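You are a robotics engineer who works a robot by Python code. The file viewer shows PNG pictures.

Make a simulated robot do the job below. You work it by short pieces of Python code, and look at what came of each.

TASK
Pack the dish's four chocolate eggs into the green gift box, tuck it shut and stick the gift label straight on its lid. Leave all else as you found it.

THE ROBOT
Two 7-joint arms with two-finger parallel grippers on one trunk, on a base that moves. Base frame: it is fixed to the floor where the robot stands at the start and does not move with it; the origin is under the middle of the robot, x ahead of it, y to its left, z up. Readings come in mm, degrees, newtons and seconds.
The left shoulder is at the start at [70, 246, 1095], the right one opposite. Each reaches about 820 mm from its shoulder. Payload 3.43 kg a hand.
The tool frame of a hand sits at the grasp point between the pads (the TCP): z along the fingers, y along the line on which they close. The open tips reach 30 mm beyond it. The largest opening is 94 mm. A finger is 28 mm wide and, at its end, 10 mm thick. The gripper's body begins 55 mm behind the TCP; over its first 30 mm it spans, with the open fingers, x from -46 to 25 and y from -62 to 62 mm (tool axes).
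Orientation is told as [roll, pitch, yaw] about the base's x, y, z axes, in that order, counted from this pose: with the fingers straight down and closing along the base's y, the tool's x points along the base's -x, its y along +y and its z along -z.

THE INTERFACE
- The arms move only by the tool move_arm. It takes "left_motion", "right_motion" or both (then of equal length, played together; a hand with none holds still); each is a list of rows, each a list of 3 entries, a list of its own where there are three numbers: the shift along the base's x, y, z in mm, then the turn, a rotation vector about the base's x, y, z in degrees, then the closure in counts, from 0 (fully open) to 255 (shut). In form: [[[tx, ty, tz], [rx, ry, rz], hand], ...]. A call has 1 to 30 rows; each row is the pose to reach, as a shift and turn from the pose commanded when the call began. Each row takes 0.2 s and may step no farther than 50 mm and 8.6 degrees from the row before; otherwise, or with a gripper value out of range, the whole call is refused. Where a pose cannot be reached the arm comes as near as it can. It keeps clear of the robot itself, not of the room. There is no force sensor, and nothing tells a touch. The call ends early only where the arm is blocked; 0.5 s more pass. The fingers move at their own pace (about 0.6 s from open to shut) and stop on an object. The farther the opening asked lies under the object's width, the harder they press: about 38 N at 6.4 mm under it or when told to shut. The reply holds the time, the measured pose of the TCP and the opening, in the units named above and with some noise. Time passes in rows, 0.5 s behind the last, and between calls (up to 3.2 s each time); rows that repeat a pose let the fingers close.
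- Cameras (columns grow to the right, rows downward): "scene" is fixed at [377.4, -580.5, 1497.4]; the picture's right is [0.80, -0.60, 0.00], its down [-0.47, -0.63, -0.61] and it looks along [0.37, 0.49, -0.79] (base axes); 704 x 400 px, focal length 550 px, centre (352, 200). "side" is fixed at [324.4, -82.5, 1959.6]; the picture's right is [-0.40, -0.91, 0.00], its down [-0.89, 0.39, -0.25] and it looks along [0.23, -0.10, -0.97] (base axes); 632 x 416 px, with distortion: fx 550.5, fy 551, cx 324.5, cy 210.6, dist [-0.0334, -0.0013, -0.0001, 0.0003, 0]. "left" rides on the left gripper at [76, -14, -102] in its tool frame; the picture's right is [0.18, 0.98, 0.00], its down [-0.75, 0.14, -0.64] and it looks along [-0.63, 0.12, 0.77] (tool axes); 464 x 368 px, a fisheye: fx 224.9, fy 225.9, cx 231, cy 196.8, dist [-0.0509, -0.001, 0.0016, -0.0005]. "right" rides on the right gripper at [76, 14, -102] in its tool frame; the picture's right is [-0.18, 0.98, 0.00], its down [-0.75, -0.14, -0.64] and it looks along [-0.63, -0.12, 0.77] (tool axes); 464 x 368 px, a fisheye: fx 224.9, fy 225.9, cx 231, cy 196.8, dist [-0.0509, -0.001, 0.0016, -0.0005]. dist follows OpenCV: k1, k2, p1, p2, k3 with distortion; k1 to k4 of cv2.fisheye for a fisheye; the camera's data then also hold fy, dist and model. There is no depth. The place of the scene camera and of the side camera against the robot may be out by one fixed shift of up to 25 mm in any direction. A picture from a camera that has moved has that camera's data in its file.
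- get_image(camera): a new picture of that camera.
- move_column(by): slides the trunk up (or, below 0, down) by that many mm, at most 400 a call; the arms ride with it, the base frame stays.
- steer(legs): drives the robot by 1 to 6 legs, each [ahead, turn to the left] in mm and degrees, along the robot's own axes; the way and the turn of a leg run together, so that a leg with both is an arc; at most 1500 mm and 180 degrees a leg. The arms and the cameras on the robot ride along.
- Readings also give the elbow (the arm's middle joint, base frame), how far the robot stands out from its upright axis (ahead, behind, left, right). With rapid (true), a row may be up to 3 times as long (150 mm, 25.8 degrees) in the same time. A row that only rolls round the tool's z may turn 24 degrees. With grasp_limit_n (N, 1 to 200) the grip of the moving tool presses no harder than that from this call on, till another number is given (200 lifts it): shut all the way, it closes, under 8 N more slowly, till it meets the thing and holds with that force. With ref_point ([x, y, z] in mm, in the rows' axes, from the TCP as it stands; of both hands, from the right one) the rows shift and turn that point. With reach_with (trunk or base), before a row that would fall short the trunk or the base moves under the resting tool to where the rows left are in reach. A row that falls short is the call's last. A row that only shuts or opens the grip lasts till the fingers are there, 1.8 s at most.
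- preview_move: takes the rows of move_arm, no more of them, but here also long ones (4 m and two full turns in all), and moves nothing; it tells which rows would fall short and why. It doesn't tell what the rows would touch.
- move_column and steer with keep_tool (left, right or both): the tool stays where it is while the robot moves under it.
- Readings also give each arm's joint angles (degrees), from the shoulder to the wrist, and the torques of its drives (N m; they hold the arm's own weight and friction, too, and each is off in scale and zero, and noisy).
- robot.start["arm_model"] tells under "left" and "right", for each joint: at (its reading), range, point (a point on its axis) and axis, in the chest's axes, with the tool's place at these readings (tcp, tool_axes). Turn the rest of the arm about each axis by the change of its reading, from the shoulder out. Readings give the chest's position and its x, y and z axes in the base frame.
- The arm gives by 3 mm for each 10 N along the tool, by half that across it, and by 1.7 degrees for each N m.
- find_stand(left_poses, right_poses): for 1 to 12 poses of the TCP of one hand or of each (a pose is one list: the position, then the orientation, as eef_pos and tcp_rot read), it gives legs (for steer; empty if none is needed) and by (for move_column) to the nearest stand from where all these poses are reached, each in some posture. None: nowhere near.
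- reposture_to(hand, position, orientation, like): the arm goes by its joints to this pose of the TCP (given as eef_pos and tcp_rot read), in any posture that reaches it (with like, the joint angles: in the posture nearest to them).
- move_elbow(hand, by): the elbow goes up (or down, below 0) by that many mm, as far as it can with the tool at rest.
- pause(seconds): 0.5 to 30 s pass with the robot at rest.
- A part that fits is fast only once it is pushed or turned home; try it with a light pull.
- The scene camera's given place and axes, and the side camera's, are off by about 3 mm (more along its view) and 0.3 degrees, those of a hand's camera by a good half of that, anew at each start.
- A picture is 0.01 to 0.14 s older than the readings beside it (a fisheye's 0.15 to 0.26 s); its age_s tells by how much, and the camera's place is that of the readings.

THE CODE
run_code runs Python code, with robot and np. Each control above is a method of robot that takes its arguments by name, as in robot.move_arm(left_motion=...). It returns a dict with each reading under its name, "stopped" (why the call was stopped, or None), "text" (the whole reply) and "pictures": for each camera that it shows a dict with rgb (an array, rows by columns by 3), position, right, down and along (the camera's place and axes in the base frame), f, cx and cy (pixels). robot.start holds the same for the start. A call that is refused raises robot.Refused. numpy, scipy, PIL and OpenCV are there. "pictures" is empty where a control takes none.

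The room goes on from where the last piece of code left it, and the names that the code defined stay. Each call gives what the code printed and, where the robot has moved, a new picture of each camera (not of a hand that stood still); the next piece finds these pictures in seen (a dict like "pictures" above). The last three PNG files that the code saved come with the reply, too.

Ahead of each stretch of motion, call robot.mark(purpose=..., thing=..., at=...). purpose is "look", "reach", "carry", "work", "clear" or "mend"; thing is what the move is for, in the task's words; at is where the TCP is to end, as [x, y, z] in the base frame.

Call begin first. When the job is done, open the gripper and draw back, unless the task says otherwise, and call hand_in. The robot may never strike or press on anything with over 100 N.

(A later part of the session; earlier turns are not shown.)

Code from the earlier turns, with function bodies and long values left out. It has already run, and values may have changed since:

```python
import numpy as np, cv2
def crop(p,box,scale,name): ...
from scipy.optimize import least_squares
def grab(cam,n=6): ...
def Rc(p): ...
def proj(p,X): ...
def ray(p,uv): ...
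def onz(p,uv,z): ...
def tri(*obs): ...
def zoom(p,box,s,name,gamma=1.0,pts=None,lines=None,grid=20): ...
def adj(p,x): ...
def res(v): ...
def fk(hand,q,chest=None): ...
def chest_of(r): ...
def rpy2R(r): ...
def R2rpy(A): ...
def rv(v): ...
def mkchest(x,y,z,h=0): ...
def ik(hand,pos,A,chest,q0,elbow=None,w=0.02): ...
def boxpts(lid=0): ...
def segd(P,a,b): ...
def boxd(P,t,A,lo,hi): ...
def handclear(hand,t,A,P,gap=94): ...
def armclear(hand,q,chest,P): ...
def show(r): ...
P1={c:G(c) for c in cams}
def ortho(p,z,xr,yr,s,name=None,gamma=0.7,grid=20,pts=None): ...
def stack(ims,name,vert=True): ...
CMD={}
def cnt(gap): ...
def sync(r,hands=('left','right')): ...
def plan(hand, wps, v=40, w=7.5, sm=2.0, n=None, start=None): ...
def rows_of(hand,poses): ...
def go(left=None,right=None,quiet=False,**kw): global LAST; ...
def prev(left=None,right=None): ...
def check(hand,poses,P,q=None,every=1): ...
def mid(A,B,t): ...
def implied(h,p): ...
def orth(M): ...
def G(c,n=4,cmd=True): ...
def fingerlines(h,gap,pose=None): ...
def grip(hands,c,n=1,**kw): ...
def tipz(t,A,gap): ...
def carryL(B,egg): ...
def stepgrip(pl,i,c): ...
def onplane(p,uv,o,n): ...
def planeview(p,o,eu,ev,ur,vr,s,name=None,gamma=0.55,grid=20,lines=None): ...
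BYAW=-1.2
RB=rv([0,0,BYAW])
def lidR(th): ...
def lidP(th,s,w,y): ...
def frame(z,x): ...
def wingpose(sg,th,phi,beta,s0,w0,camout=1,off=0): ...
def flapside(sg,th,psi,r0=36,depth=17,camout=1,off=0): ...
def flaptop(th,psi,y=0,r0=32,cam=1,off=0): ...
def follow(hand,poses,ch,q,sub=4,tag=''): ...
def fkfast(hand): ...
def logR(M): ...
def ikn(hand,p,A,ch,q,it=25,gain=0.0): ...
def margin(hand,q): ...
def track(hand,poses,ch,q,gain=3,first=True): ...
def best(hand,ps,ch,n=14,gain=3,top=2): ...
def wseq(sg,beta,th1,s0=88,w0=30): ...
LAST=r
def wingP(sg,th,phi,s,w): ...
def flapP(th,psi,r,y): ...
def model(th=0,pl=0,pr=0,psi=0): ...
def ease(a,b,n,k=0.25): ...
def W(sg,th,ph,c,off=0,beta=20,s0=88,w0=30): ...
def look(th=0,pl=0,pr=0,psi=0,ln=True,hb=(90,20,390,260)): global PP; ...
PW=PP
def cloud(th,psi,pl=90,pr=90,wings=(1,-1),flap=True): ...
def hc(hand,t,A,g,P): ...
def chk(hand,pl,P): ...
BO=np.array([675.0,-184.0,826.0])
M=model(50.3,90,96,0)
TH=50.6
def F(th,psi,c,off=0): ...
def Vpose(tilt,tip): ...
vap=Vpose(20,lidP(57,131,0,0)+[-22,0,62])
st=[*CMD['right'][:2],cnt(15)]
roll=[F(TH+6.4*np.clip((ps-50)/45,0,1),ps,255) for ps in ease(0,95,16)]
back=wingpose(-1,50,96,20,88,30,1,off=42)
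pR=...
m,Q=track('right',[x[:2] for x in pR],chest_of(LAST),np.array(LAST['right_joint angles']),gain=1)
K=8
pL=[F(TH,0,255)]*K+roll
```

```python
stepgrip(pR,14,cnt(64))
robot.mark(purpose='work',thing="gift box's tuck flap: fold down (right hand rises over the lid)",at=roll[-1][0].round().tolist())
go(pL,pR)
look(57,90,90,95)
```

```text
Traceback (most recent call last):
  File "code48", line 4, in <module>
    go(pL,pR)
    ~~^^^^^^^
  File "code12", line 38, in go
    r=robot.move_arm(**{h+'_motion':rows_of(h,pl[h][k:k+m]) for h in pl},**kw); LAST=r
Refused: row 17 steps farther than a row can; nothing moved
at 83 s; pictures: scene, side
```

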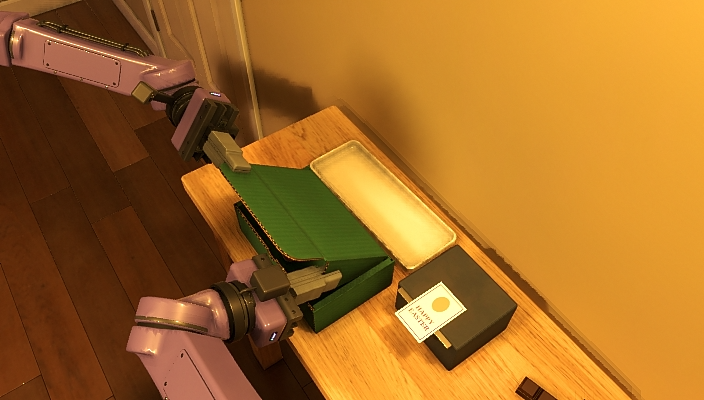

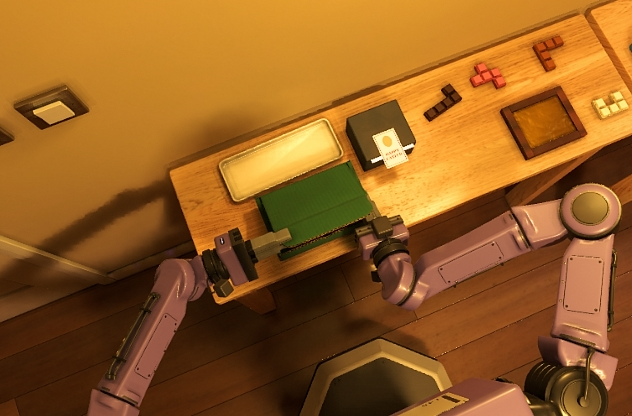

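```python
roll=[F(TH+6.4*np.clip((ps-50)/45,0,1),ps,255) for ps in ease(0,95,19,0.2)]
pL=[F(TH,0,255)]*K+roll
go(pL,pR)
look(57,90,90,95)
```

```text
left t 89.0 pos [551.7, -77.4, 866.8] err [-0.1, -0.0, -1.4] [0.1, 0.3, -0.3] gap 2.2 q [54, 52, 106, 93, 3, -60, -60] elbow [291, 307, 945]
right t 89.0 pos [533.4, -181.8, 991.3] err [0.5, -0.3, -0.2] [-0.2, 0.1, 0.1] gap 64.1 q [134, 21, 64, 106, -49, -82, 10] elbow [330, -475, 1240]
at 89 s; pictures: scene, right, left, side, a.png, c.png
```

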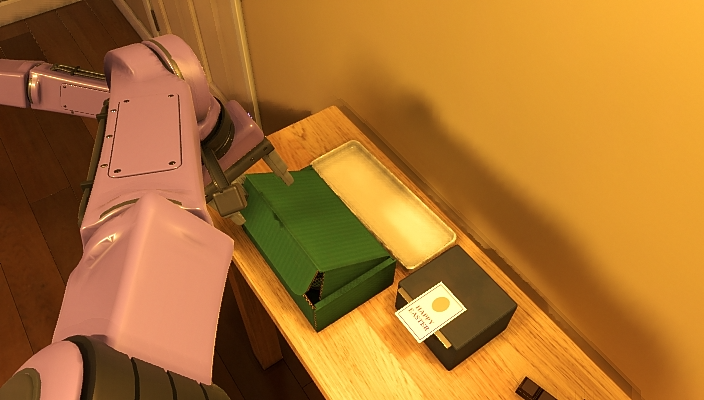

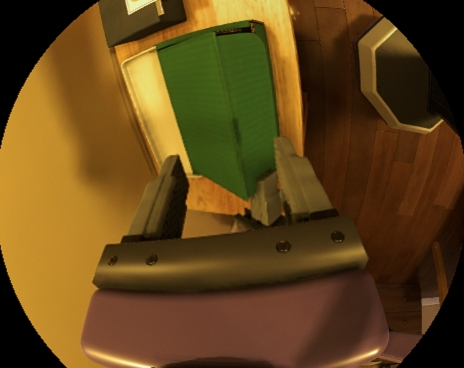

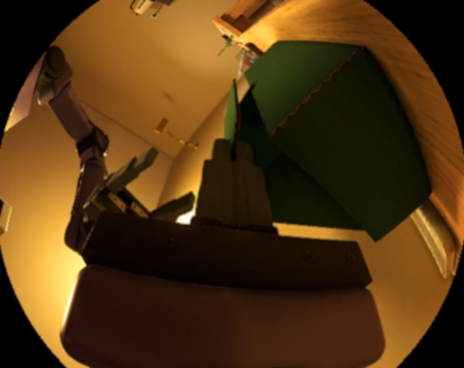

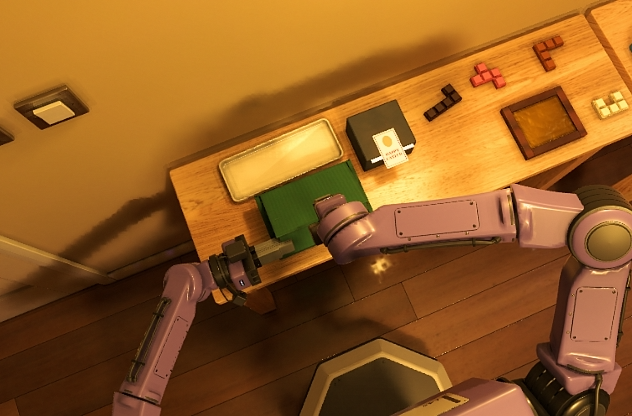

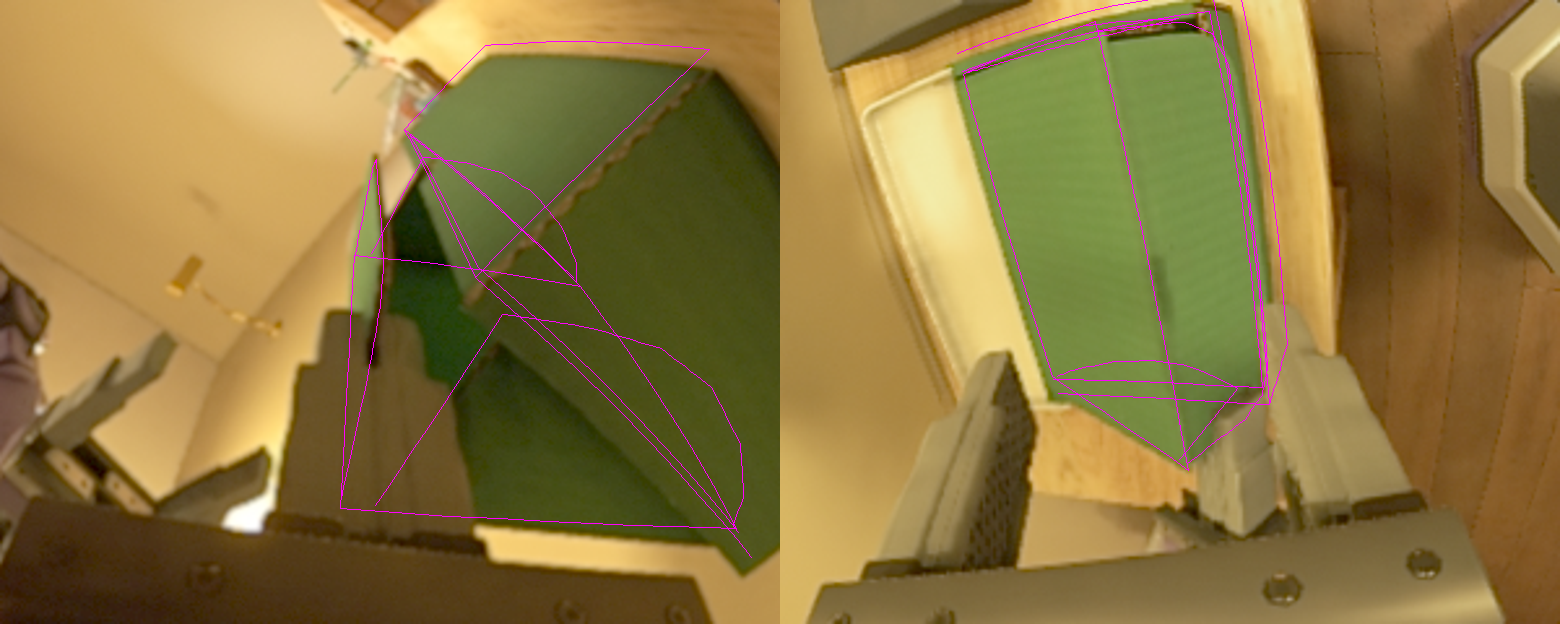

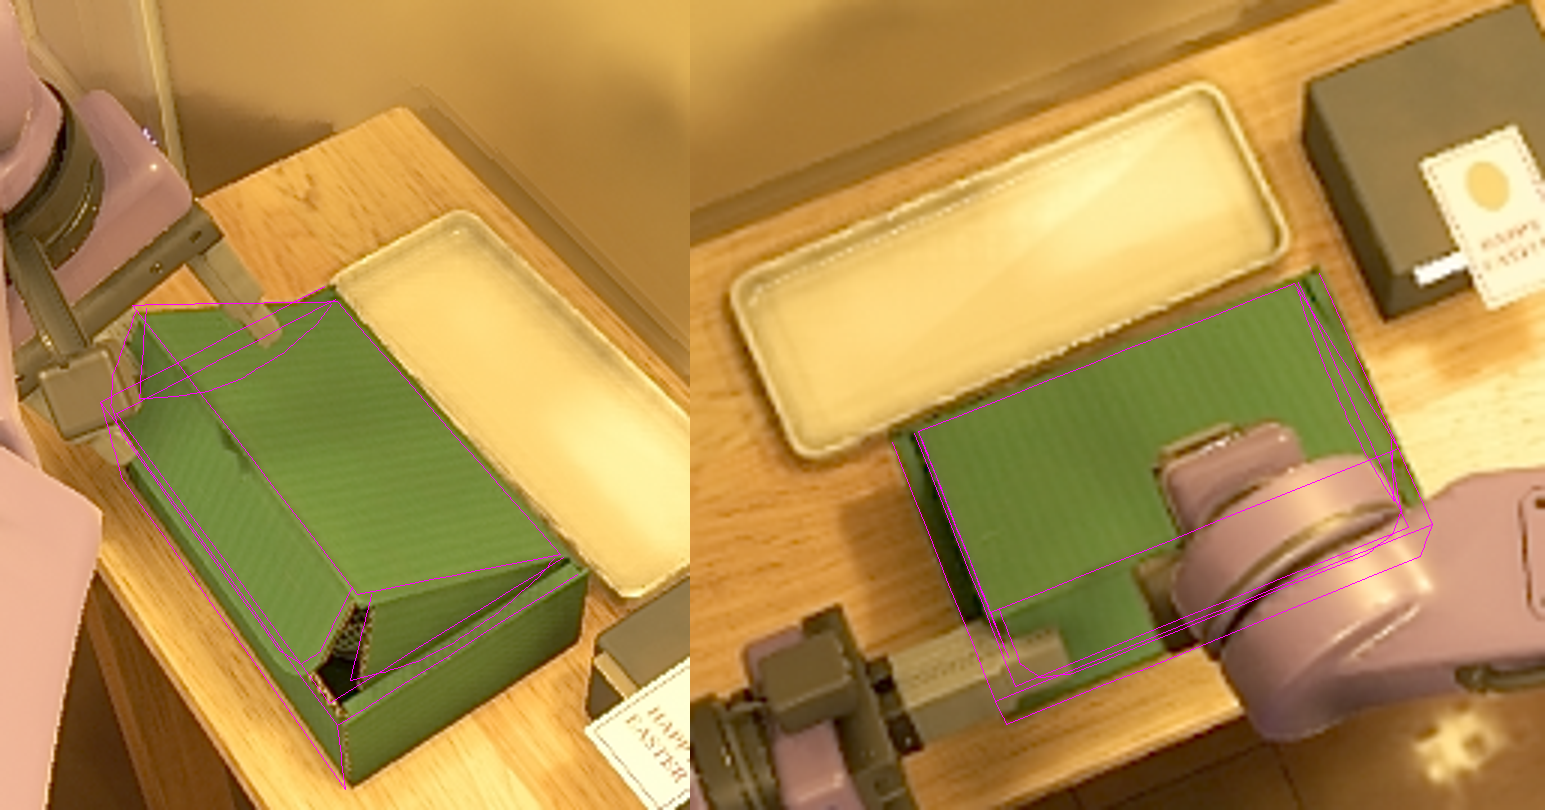

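```python
stack([zoom(p,(285,240,410,345),6.5,None,0.55,grid=10) for p in (P1['scene'],PP['scene'])],'a.png',vert=False)
zoom(PP['left'],(200,20,450,260),5,'b.png',0.42,grid=10)
zoom(PP['right'],(140,10,310,210),6,'c.png',0.6,grid=10)
```

```text
at 89 s; pictures: a.png, b.png, c.png
```

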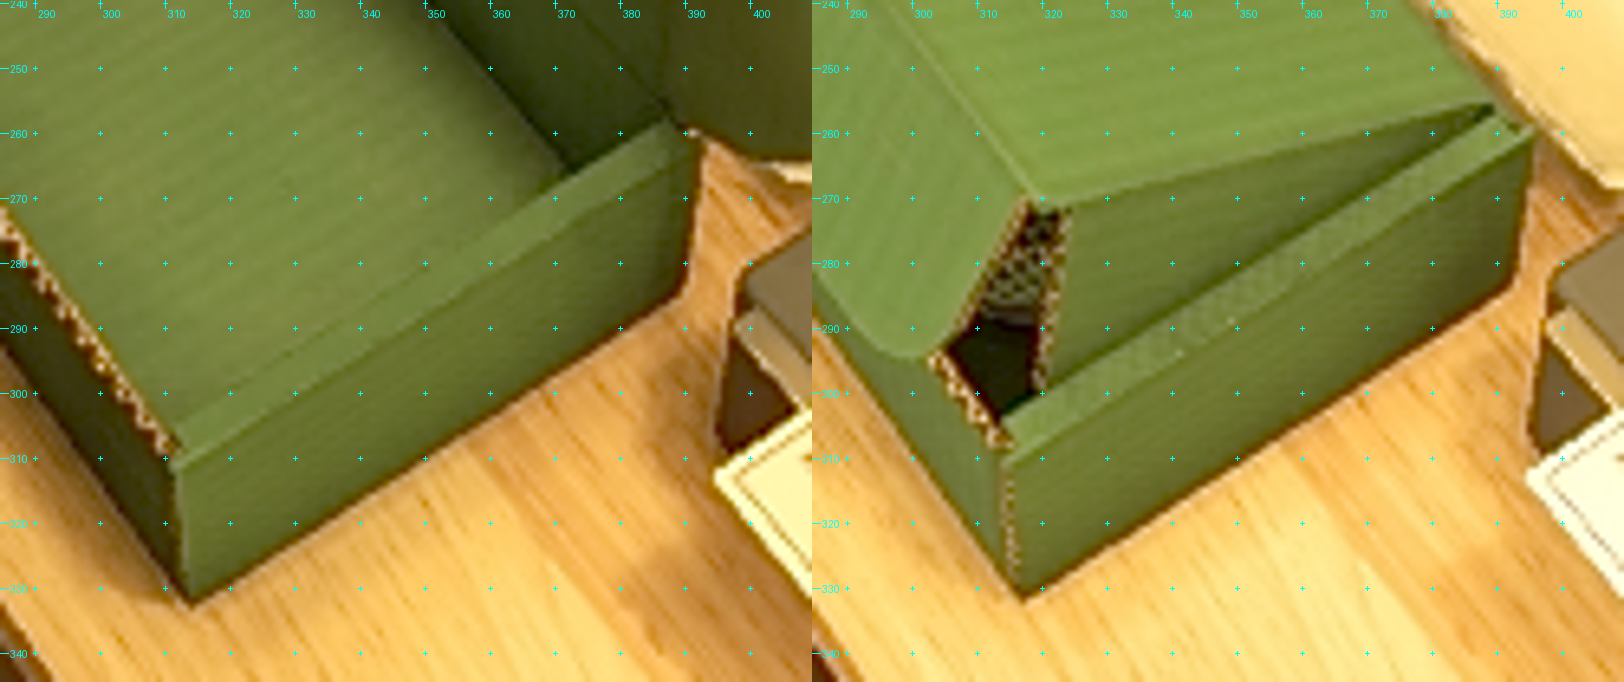

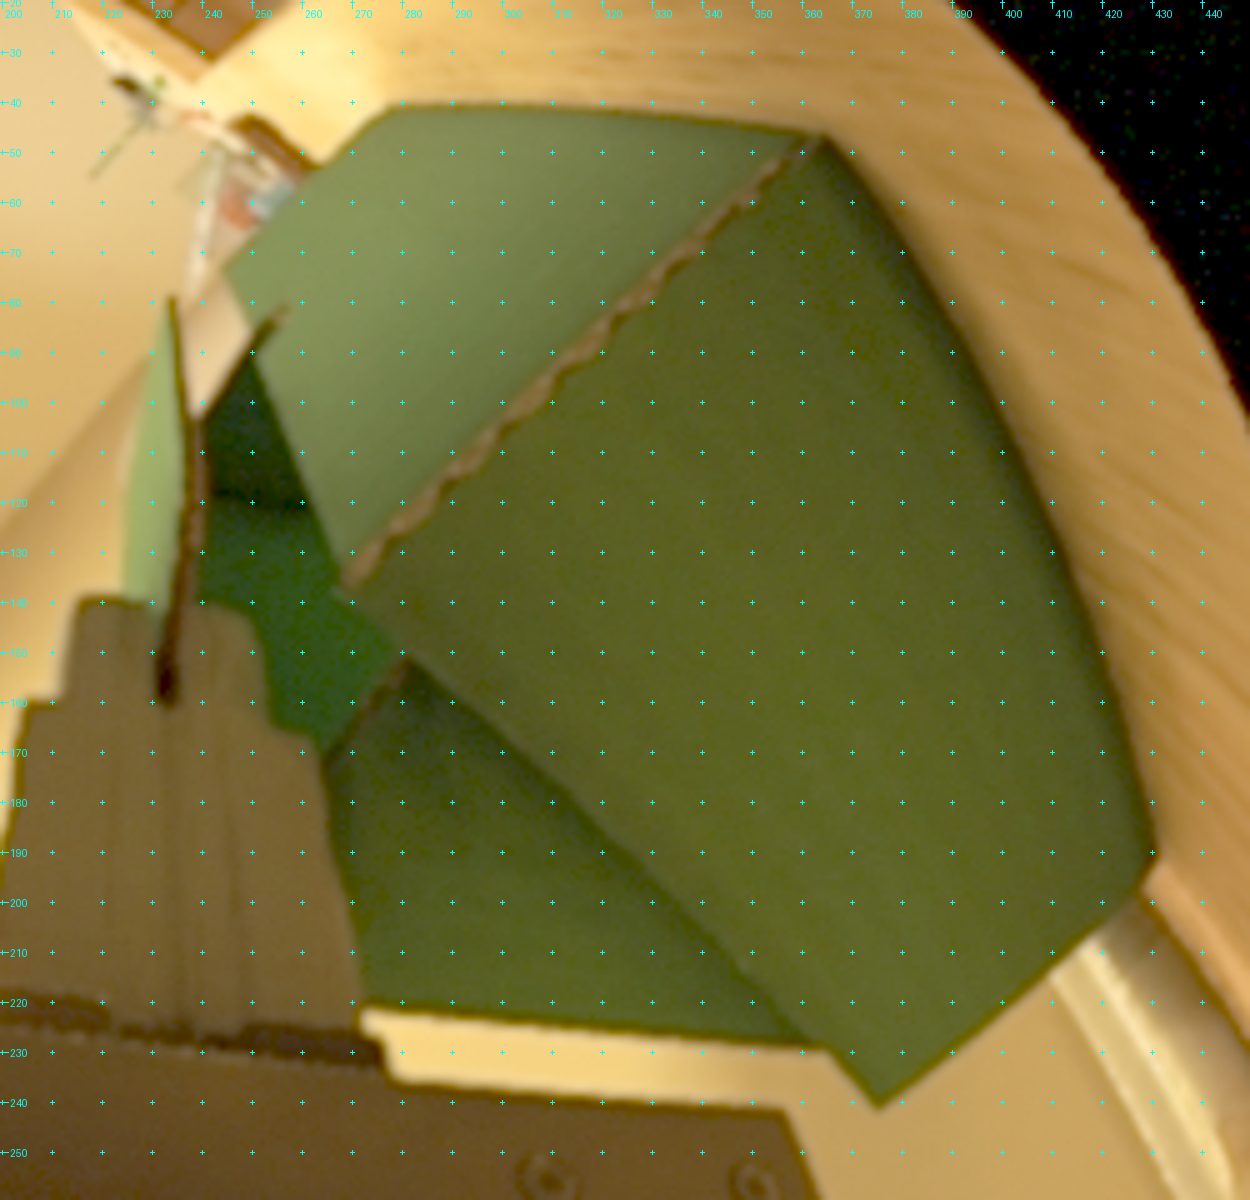

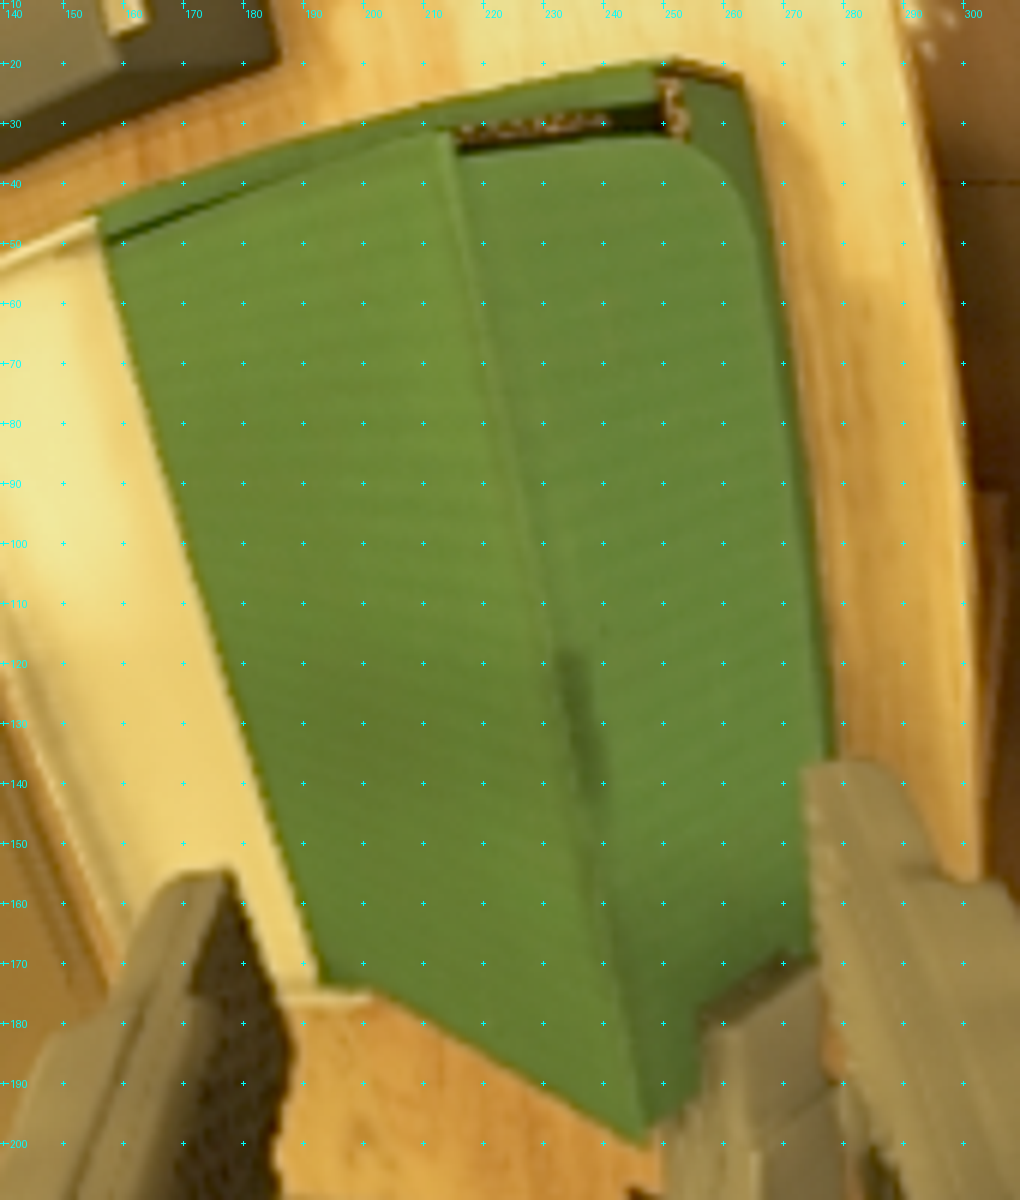

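```python
def fitbox(obs,PPs,x0=None,free_tilt=True,show_=True):
    # x: hinge middle(3), rot(3), theta, half length, depth, height, lid length, + 6 per hand camera
    def pts(x):
        R=rv(x[3:6]); o=x[:3]; hl,dp,ht,ll=x[7:11]; B=lambda a,b,c:o+R@np.array([a,b,c]); th=np.radians(x[6])
        D={}
        for n,a in (('F',-dp),('B',1.5)):
            for m,b in (('L',hl),('R',-hl)):
                D[n+m+'t']=B(a,b,0); D[n+m+'b']=B(a,b,-ht)
        for m,b in (('L',97),('R',-97)): D['lid'+m]=B(-ll*np.sin(th)+1.5*np.cos(th),b,ll*np.cos(th)+1.5*np.sin(th))
        return D
    x00=np.r_[BO,0,0,BYAW,57,109,133,66,132,np.zeros(12)] if x0 is None else x0
    def f(x):
        D=pts(x); r=[(x[7:11]-[109,133,66,132])/1.5,x[3:5]/(3 if free_tilt else .05),[(x[6]-x00[6])/20]]
        C=dict(PPs)
        for i,h in enumerate(['left','right']):
            d=x[11+6*i:17+6*i]; r+=[d[:3]/1.5,d[3:]/.4]
            if h in C: C[h]=adj(C[h],d)
        for c,o in obs.items():
            for n,uv in o.items(): r.append((proj(C[c],D[n])[0]-uv)/.7)
        return np.concatenate(r)
    s=least_squares(f,x00,loss='soft_l1'); x=s.x
    if show_: print('hinge',x[:3].round(1),'rot',x[3:6].round(1),'theta',x[6].round(1),'dims',x[7:11].round(1),'cams',x[11:].round(1),'cost',round(s.cost,1)); print({k:v.round(1).tolist() for k,v in pts(x).items()})
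    return x
obs={'left':dict(FLt=(266,138),FLb=(364,46.5),BLt=(375.5,241),BLb=(431,191),FRt=(244,73.5),FRb=(277,41)),
'right':dict(FRt=(251,19.5),FRb=(263.5,23),BRt=(155,44.5),BLt=(192.5,173),lidR=(213,31),lidL=(247,200.5)),
'scene':dict(FRt=(314.5,310.3),FRb=(317,332),BRt=(395.3,259.5),BRb=(392.7,283),lidR=(319.5,271.5))}
x=fitbox(obs,PP)
```

```text
hinge [ 679.2 -184.1  825.8] rot [ 0.4 -0.1 -1.2] theta 60.8 dims [108.9 133.2  68.8 131.9] cams [ 1.3 -0.5 -4.1  0.6  0.2 -0.1 -1.7 -3.1  0.7 -0.3  0.2  0. ] cost 13.0
{'FLt': [548.2, -72.5, 826.4], 'FLb': [548.3, -72.0, 757.6], 'FRt': [543.8, -290.3, 824.8], 'FRb': [543.9, -289.8, 756.0], 'BLt': [682.9, -75.3, 826.6], 'BLb': [683.0, -74.7, 757.8], 'BRt': [678.5, -293.0, 825.0], 'BRb': [678.6, -292.5, 756.2], 'lidL': [566.8, -85.3, 892.1], 'lidR': [562.9, -279.2, 890.6]}
at 89 s; pictures: none, as the robot has not moved
```

```python
BO=np.array([679.0,-184.1,826.0]); LL=132.
def lidP(th,s,w,y): return BO+lidR(th)@np.array([-w,y,s])
def flapP(th,psi,r,y):
    f=np.radians(psi); return lidP(th,LL+r*np.cos(f),r*np.sin(f),y)
OFFR=np.array([1.2,1.5,-0.5])
def V(th,g,d=38,clear=0.5,tilt=20):
    A=RB@rv([0,-tilt,0])@rpy2R([0,0,90]); bt=lidP(th,LL-d,-1.5-clear,0)
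    return [bt+A[:,1]*g/2-30*A[:,2]+OFFR,A,cnt(g)]
def gfor(th,psi,d=38,clear=0.5,tilt=20):
    A=RB@rv([0,-tilt,0])@rpy2R([0,0,90]); bt=lidP(th,LL-d,-1.5-clear,0); L=lidR(th); f=np.radians(psi)
    n=L[:,0]*np.cos(f)+L[:,2]*np.sin(f); c=lidP(th,LL,0,0)+1.5*n
    g=((c-bt)@n)/(A[:,1]@n); ft=bt+g*A[:,1]; return g,np.linalg.norm(ft-c),ft
print(V(60.8,64)[1][:,1].round(2),[np.round(gfor(60.8,ps)[:2],1) for ps in (91,95,100,107,110)])
v=V(60.8,60,clear=1.0); v[2]=cnt(64)
pR=plan('right',[(v[0]-v[1][:,2]*22,v[1],None,24),(v[0],v[1],None,10)],sm=1.5)
chk('right',pR[-3:],cloud(60.8,91)); prev(None,pR)
robot.mark(purpose='reach',thing="gift box's lid and tuck flap",at=v[0].round().tolist())
go(None,pR)
look(60.8,90,90,91)
```

```text
[-0.94  0.02 -0.34] [array([59.3, 42.9]), array([55.1, 39.8]), array([50.7, 36.7]), array([45.4, 33.4]), array([43.4, 32.3])]
   fing [10, 4, 2]
   body [67, 60, 56]
   cam [102, 95, 92]
   wr [92, 85, 82]
preview: every row is in reach
right t 90.9 pos [560.4, -179.4, 892.4] err [-0.5, 0.7, 0.9] [-0.2, 0.2, 0.2] gap 64.2 q [123, 17, 57, 103, -63, -71, 10] elbow [362, -459, 1201]
at 91 s; pictures: scene, right, side, a.png, c.png
```

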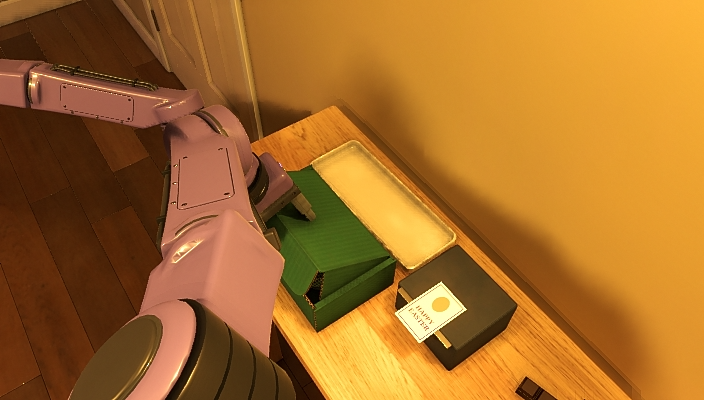

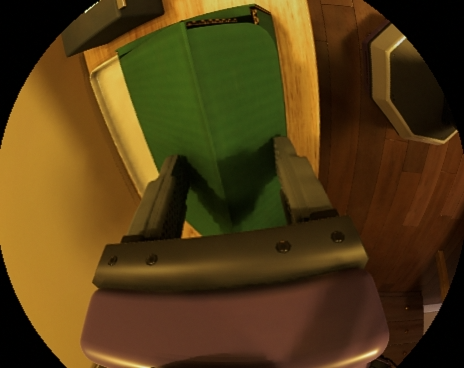

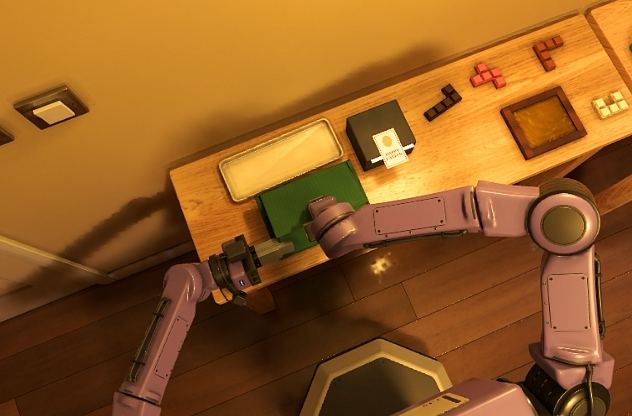

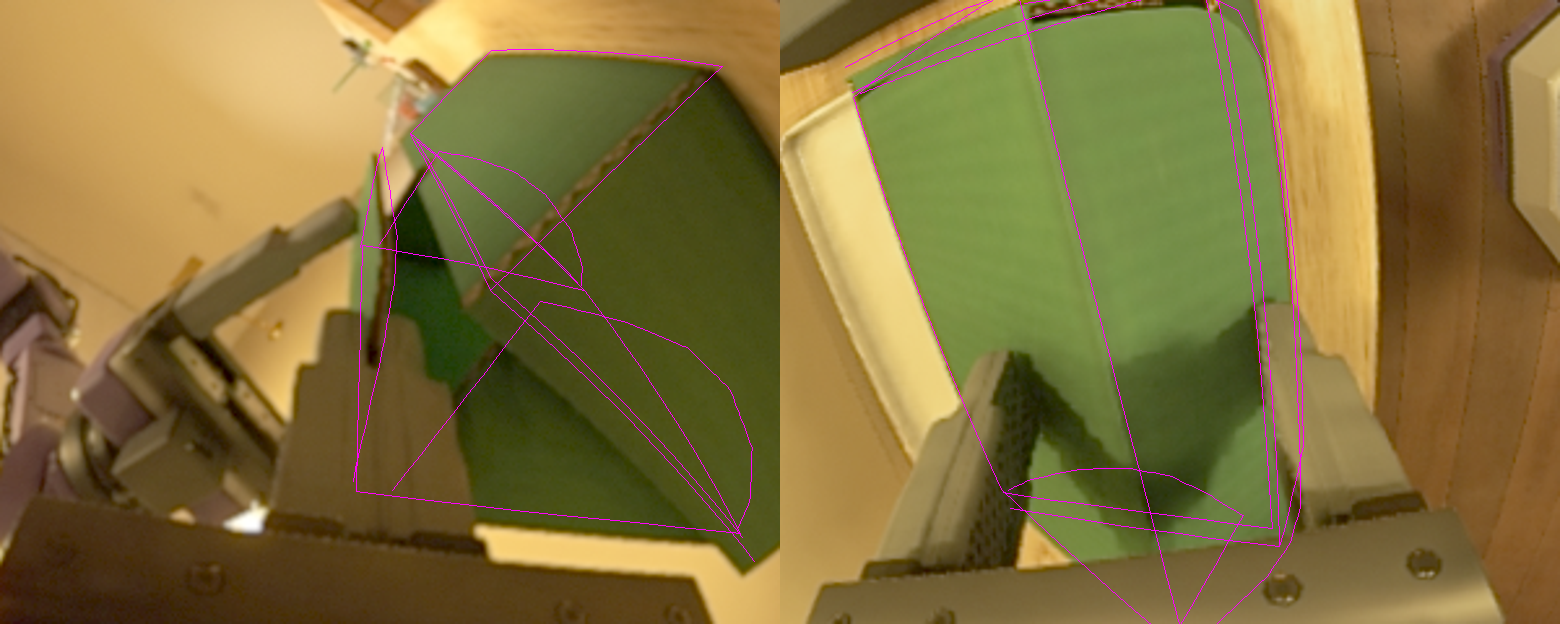

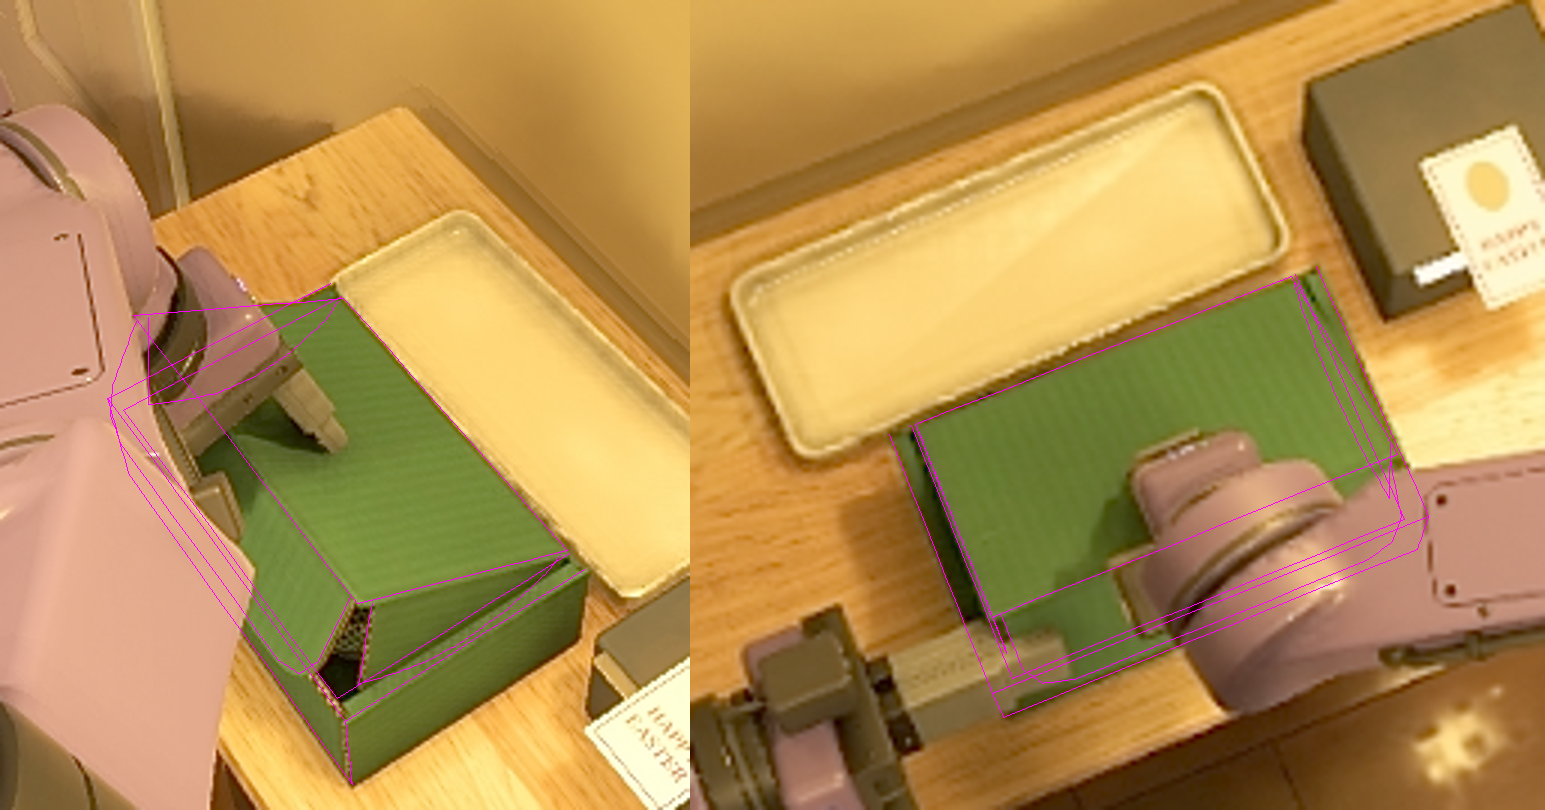

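```python
OFFR=np.array([0.6,1.5,-0.3])
cl=CMD['left']; out=-cl[1][:,1]*np.sign(-cl[1][0,1]*-1)   # along the closing line, toward the robot
out=cl[1][:,1]*(-np.sign(cl[1][0,1]))
l1_=[cl[0]+out*1.5,cl[1],cnt(10)]
pL=[list(cl)]*2+[l1_]*3+[[l1_[0]-cl[1][:,2]*o,cl[1],cnt(10)] for o in (6,18,32,42,45,45,45)]
pR=[V(60.8,57.5,clear=.8)]*8+[V(60.8,53.5,clear=1.2),V(60.8,49.5,clear=1.2),V(60.8,45.5,clear=1.0),V(60.8,45.5,clear=.8)]
robot.mark(purpose='work',thing="gift box's tuck flap: press in behind the front wall",at=pR[-1][0].round().tolist())
go(pL,pR)
look(60.8,90,90,107)
zoom(PP['left'],(170,20,370,220),6,'b.png',0.42,grid=10)
```

```text
left t 94.1 pos [550.5, -32.1, 867.7] err [-1.0, 0.3, -1.2] [0.4, 0.1, -0.1] gap 10.8 q [53, 57, 107, 93, 6, -66, -60] elbow [274, 322, 958]
right t 94.1 pos [566.3, -177.2, 896.1] err [-0.8, 3.0, 2.1] [0.2, -0.1, 0.4] gap 47.2 q [123, 18, 58, 102, -63, -71, 10] elbow [367, -459, 1197]
at 94 s; pictures: scene, right, left, side, a.png, c.png, b.png
```

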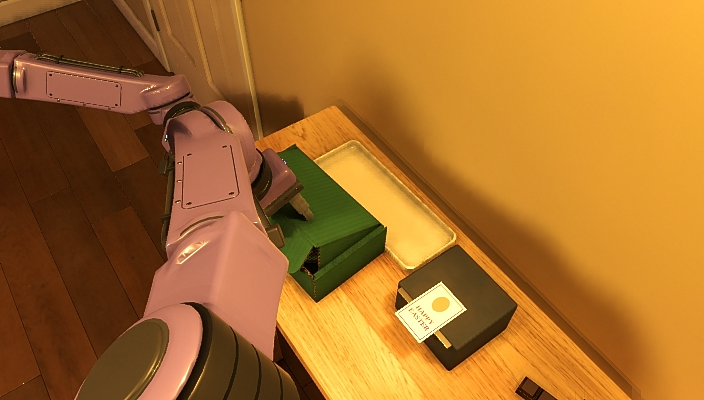

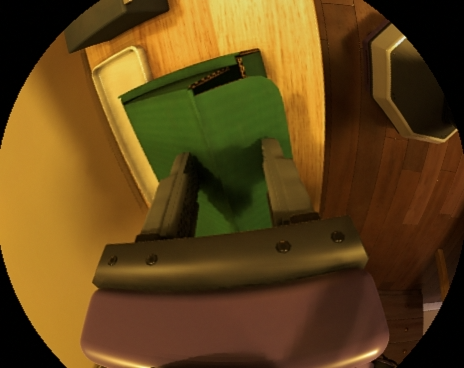

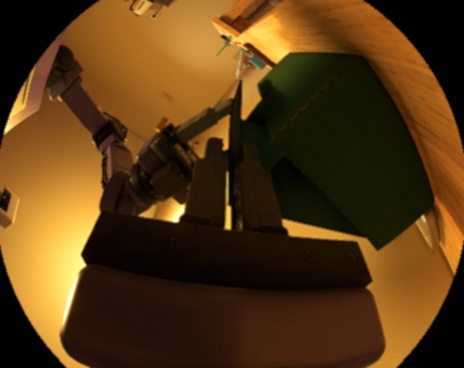

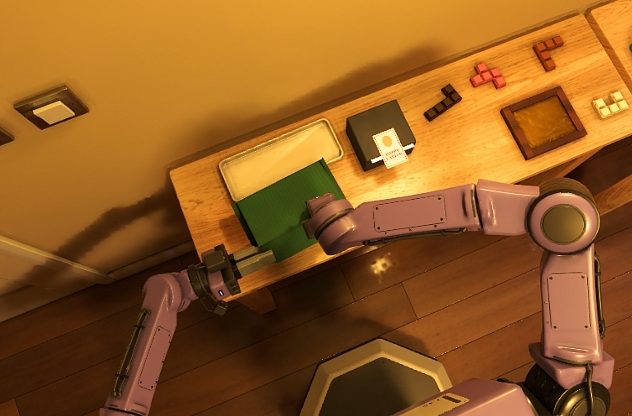

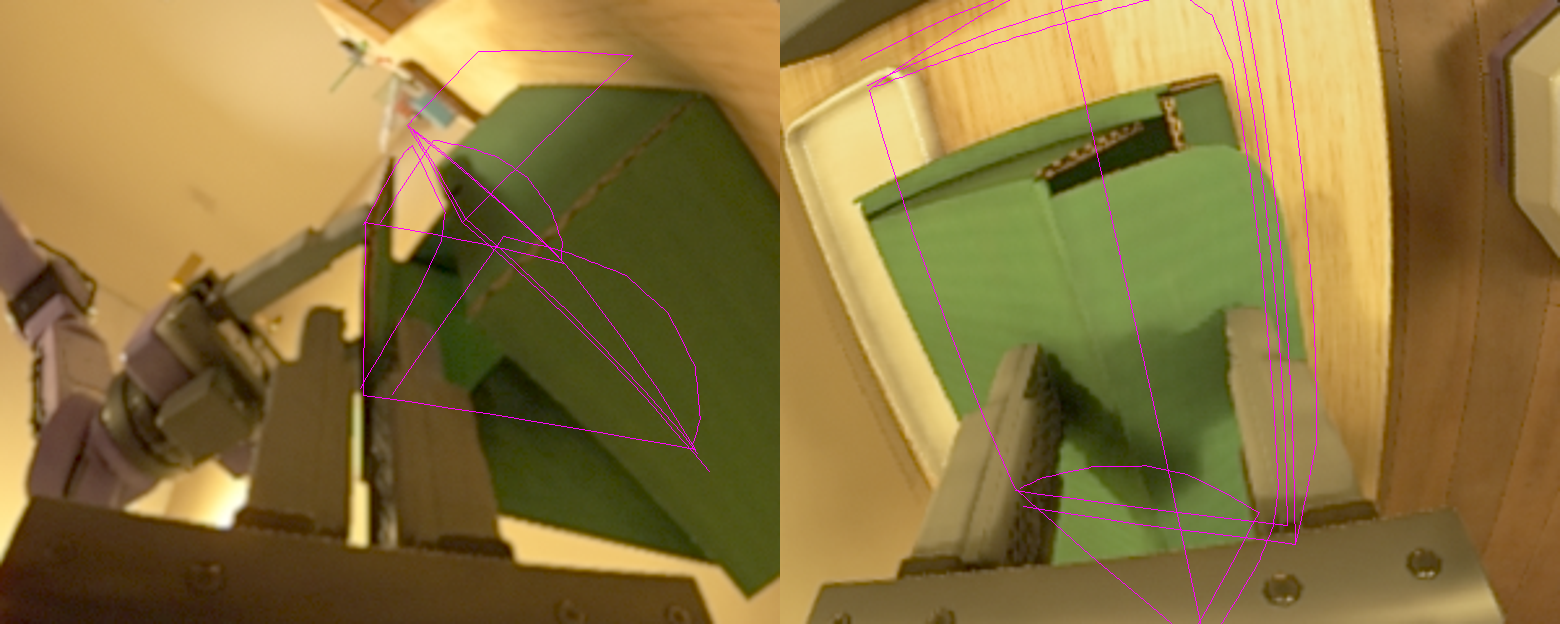

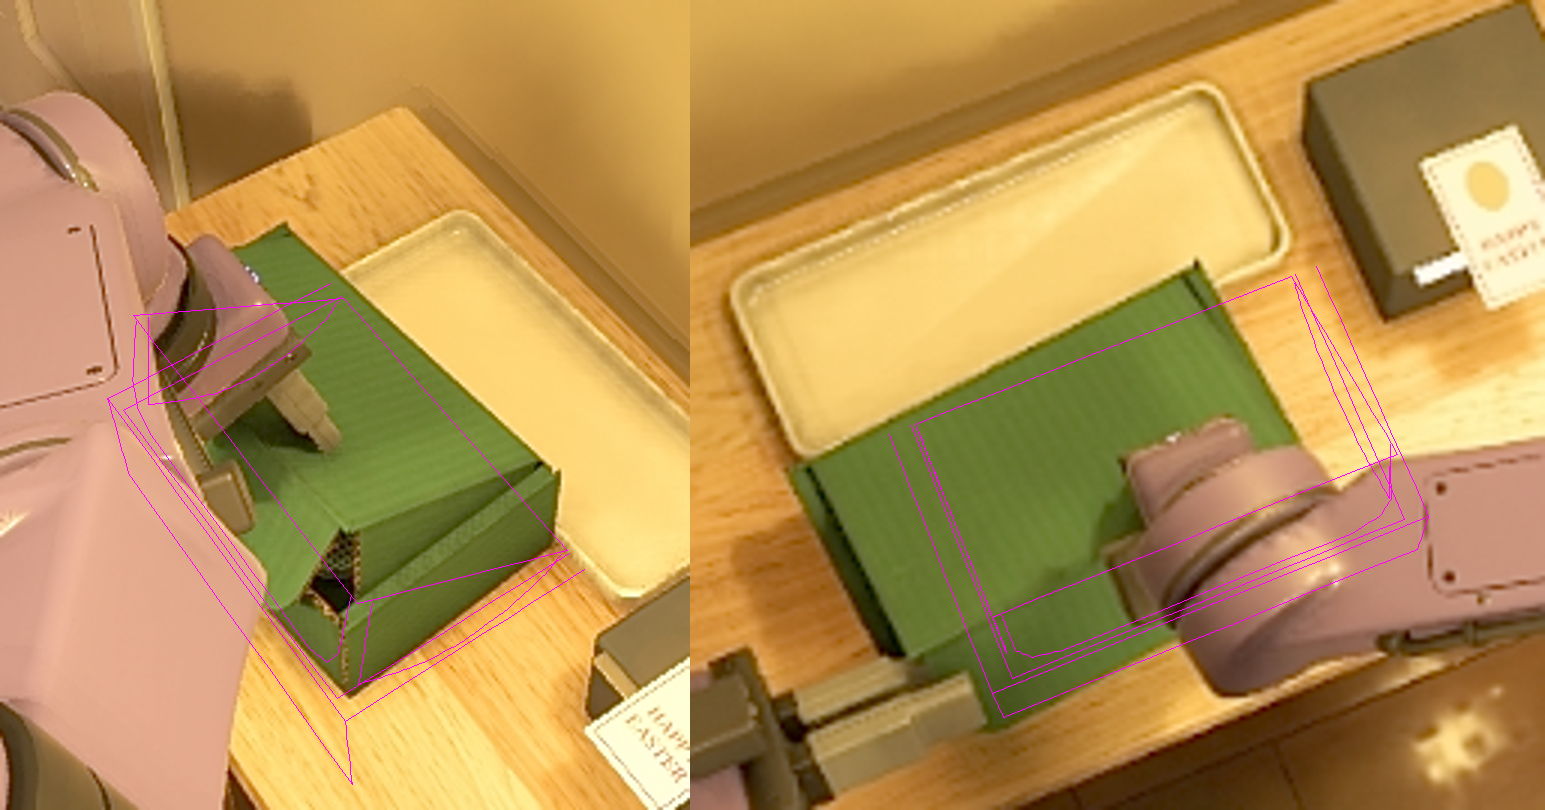

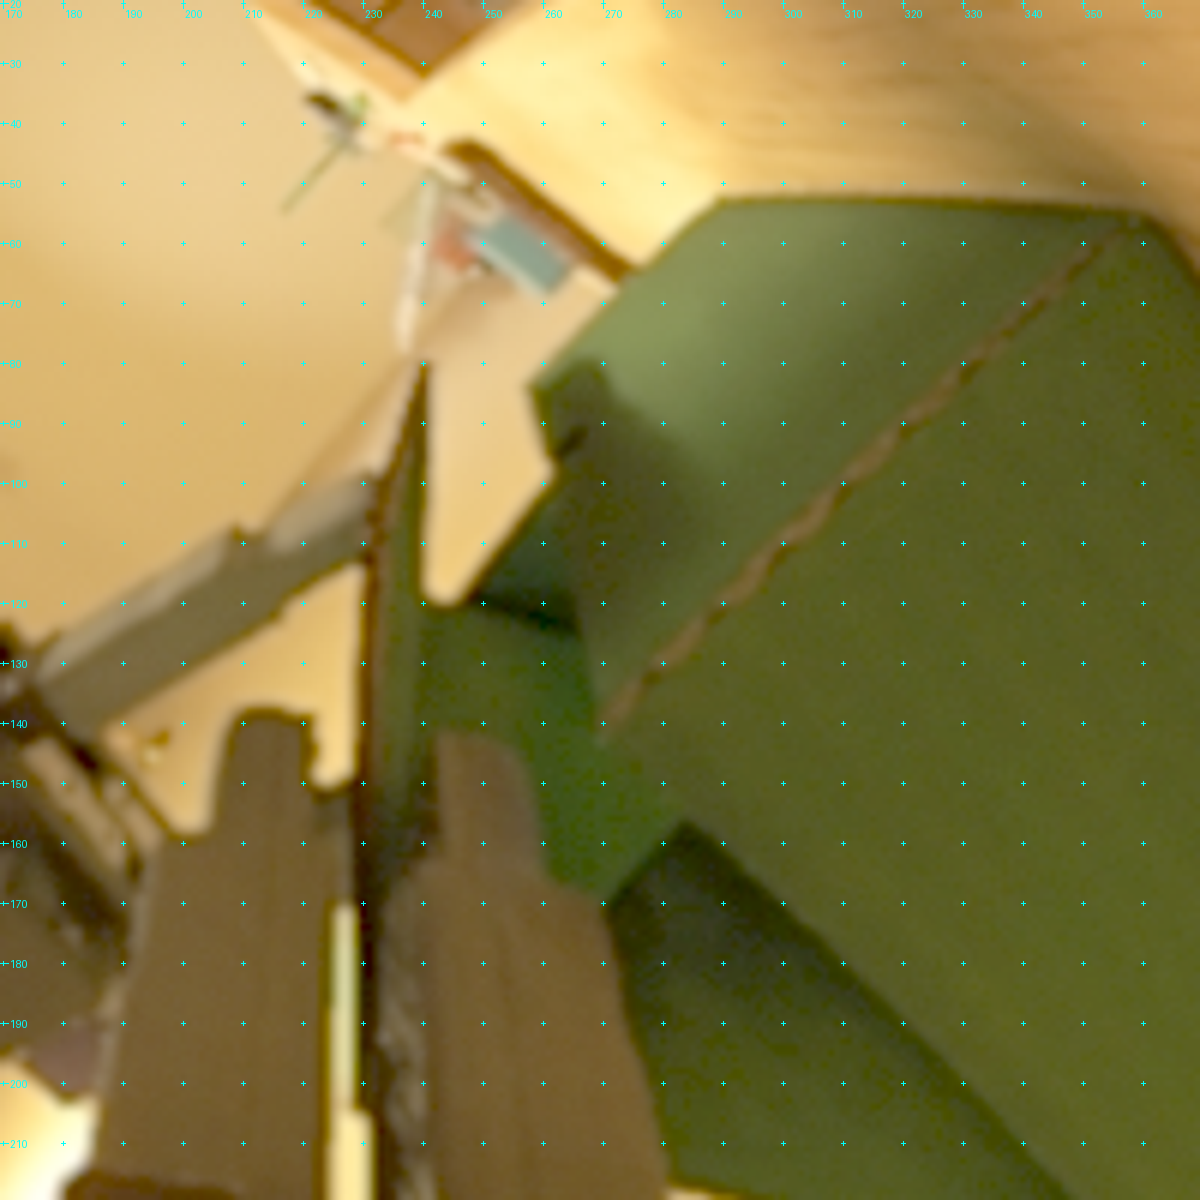

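```python
PM=PP
zoom(PP['scene'],(255,130,465,310),6,'a.png',0.55,grid=10)
stack([zoom(PP['right'],(100,35,310,245),4.5,None,0.6,grid=10),zoom(PP['left'],(220,40,450,260),4.2,None,0.42,grid=10)],'b.png',vert=False)
stack([zoom(p,(210,105,360,270),5.5,None,0.6,grid=10) for p in (PW['side'],PP['side'])],'c.png',vert=False)
```

```text
at 94 s; pictures: a.png, b.png, c.png
```

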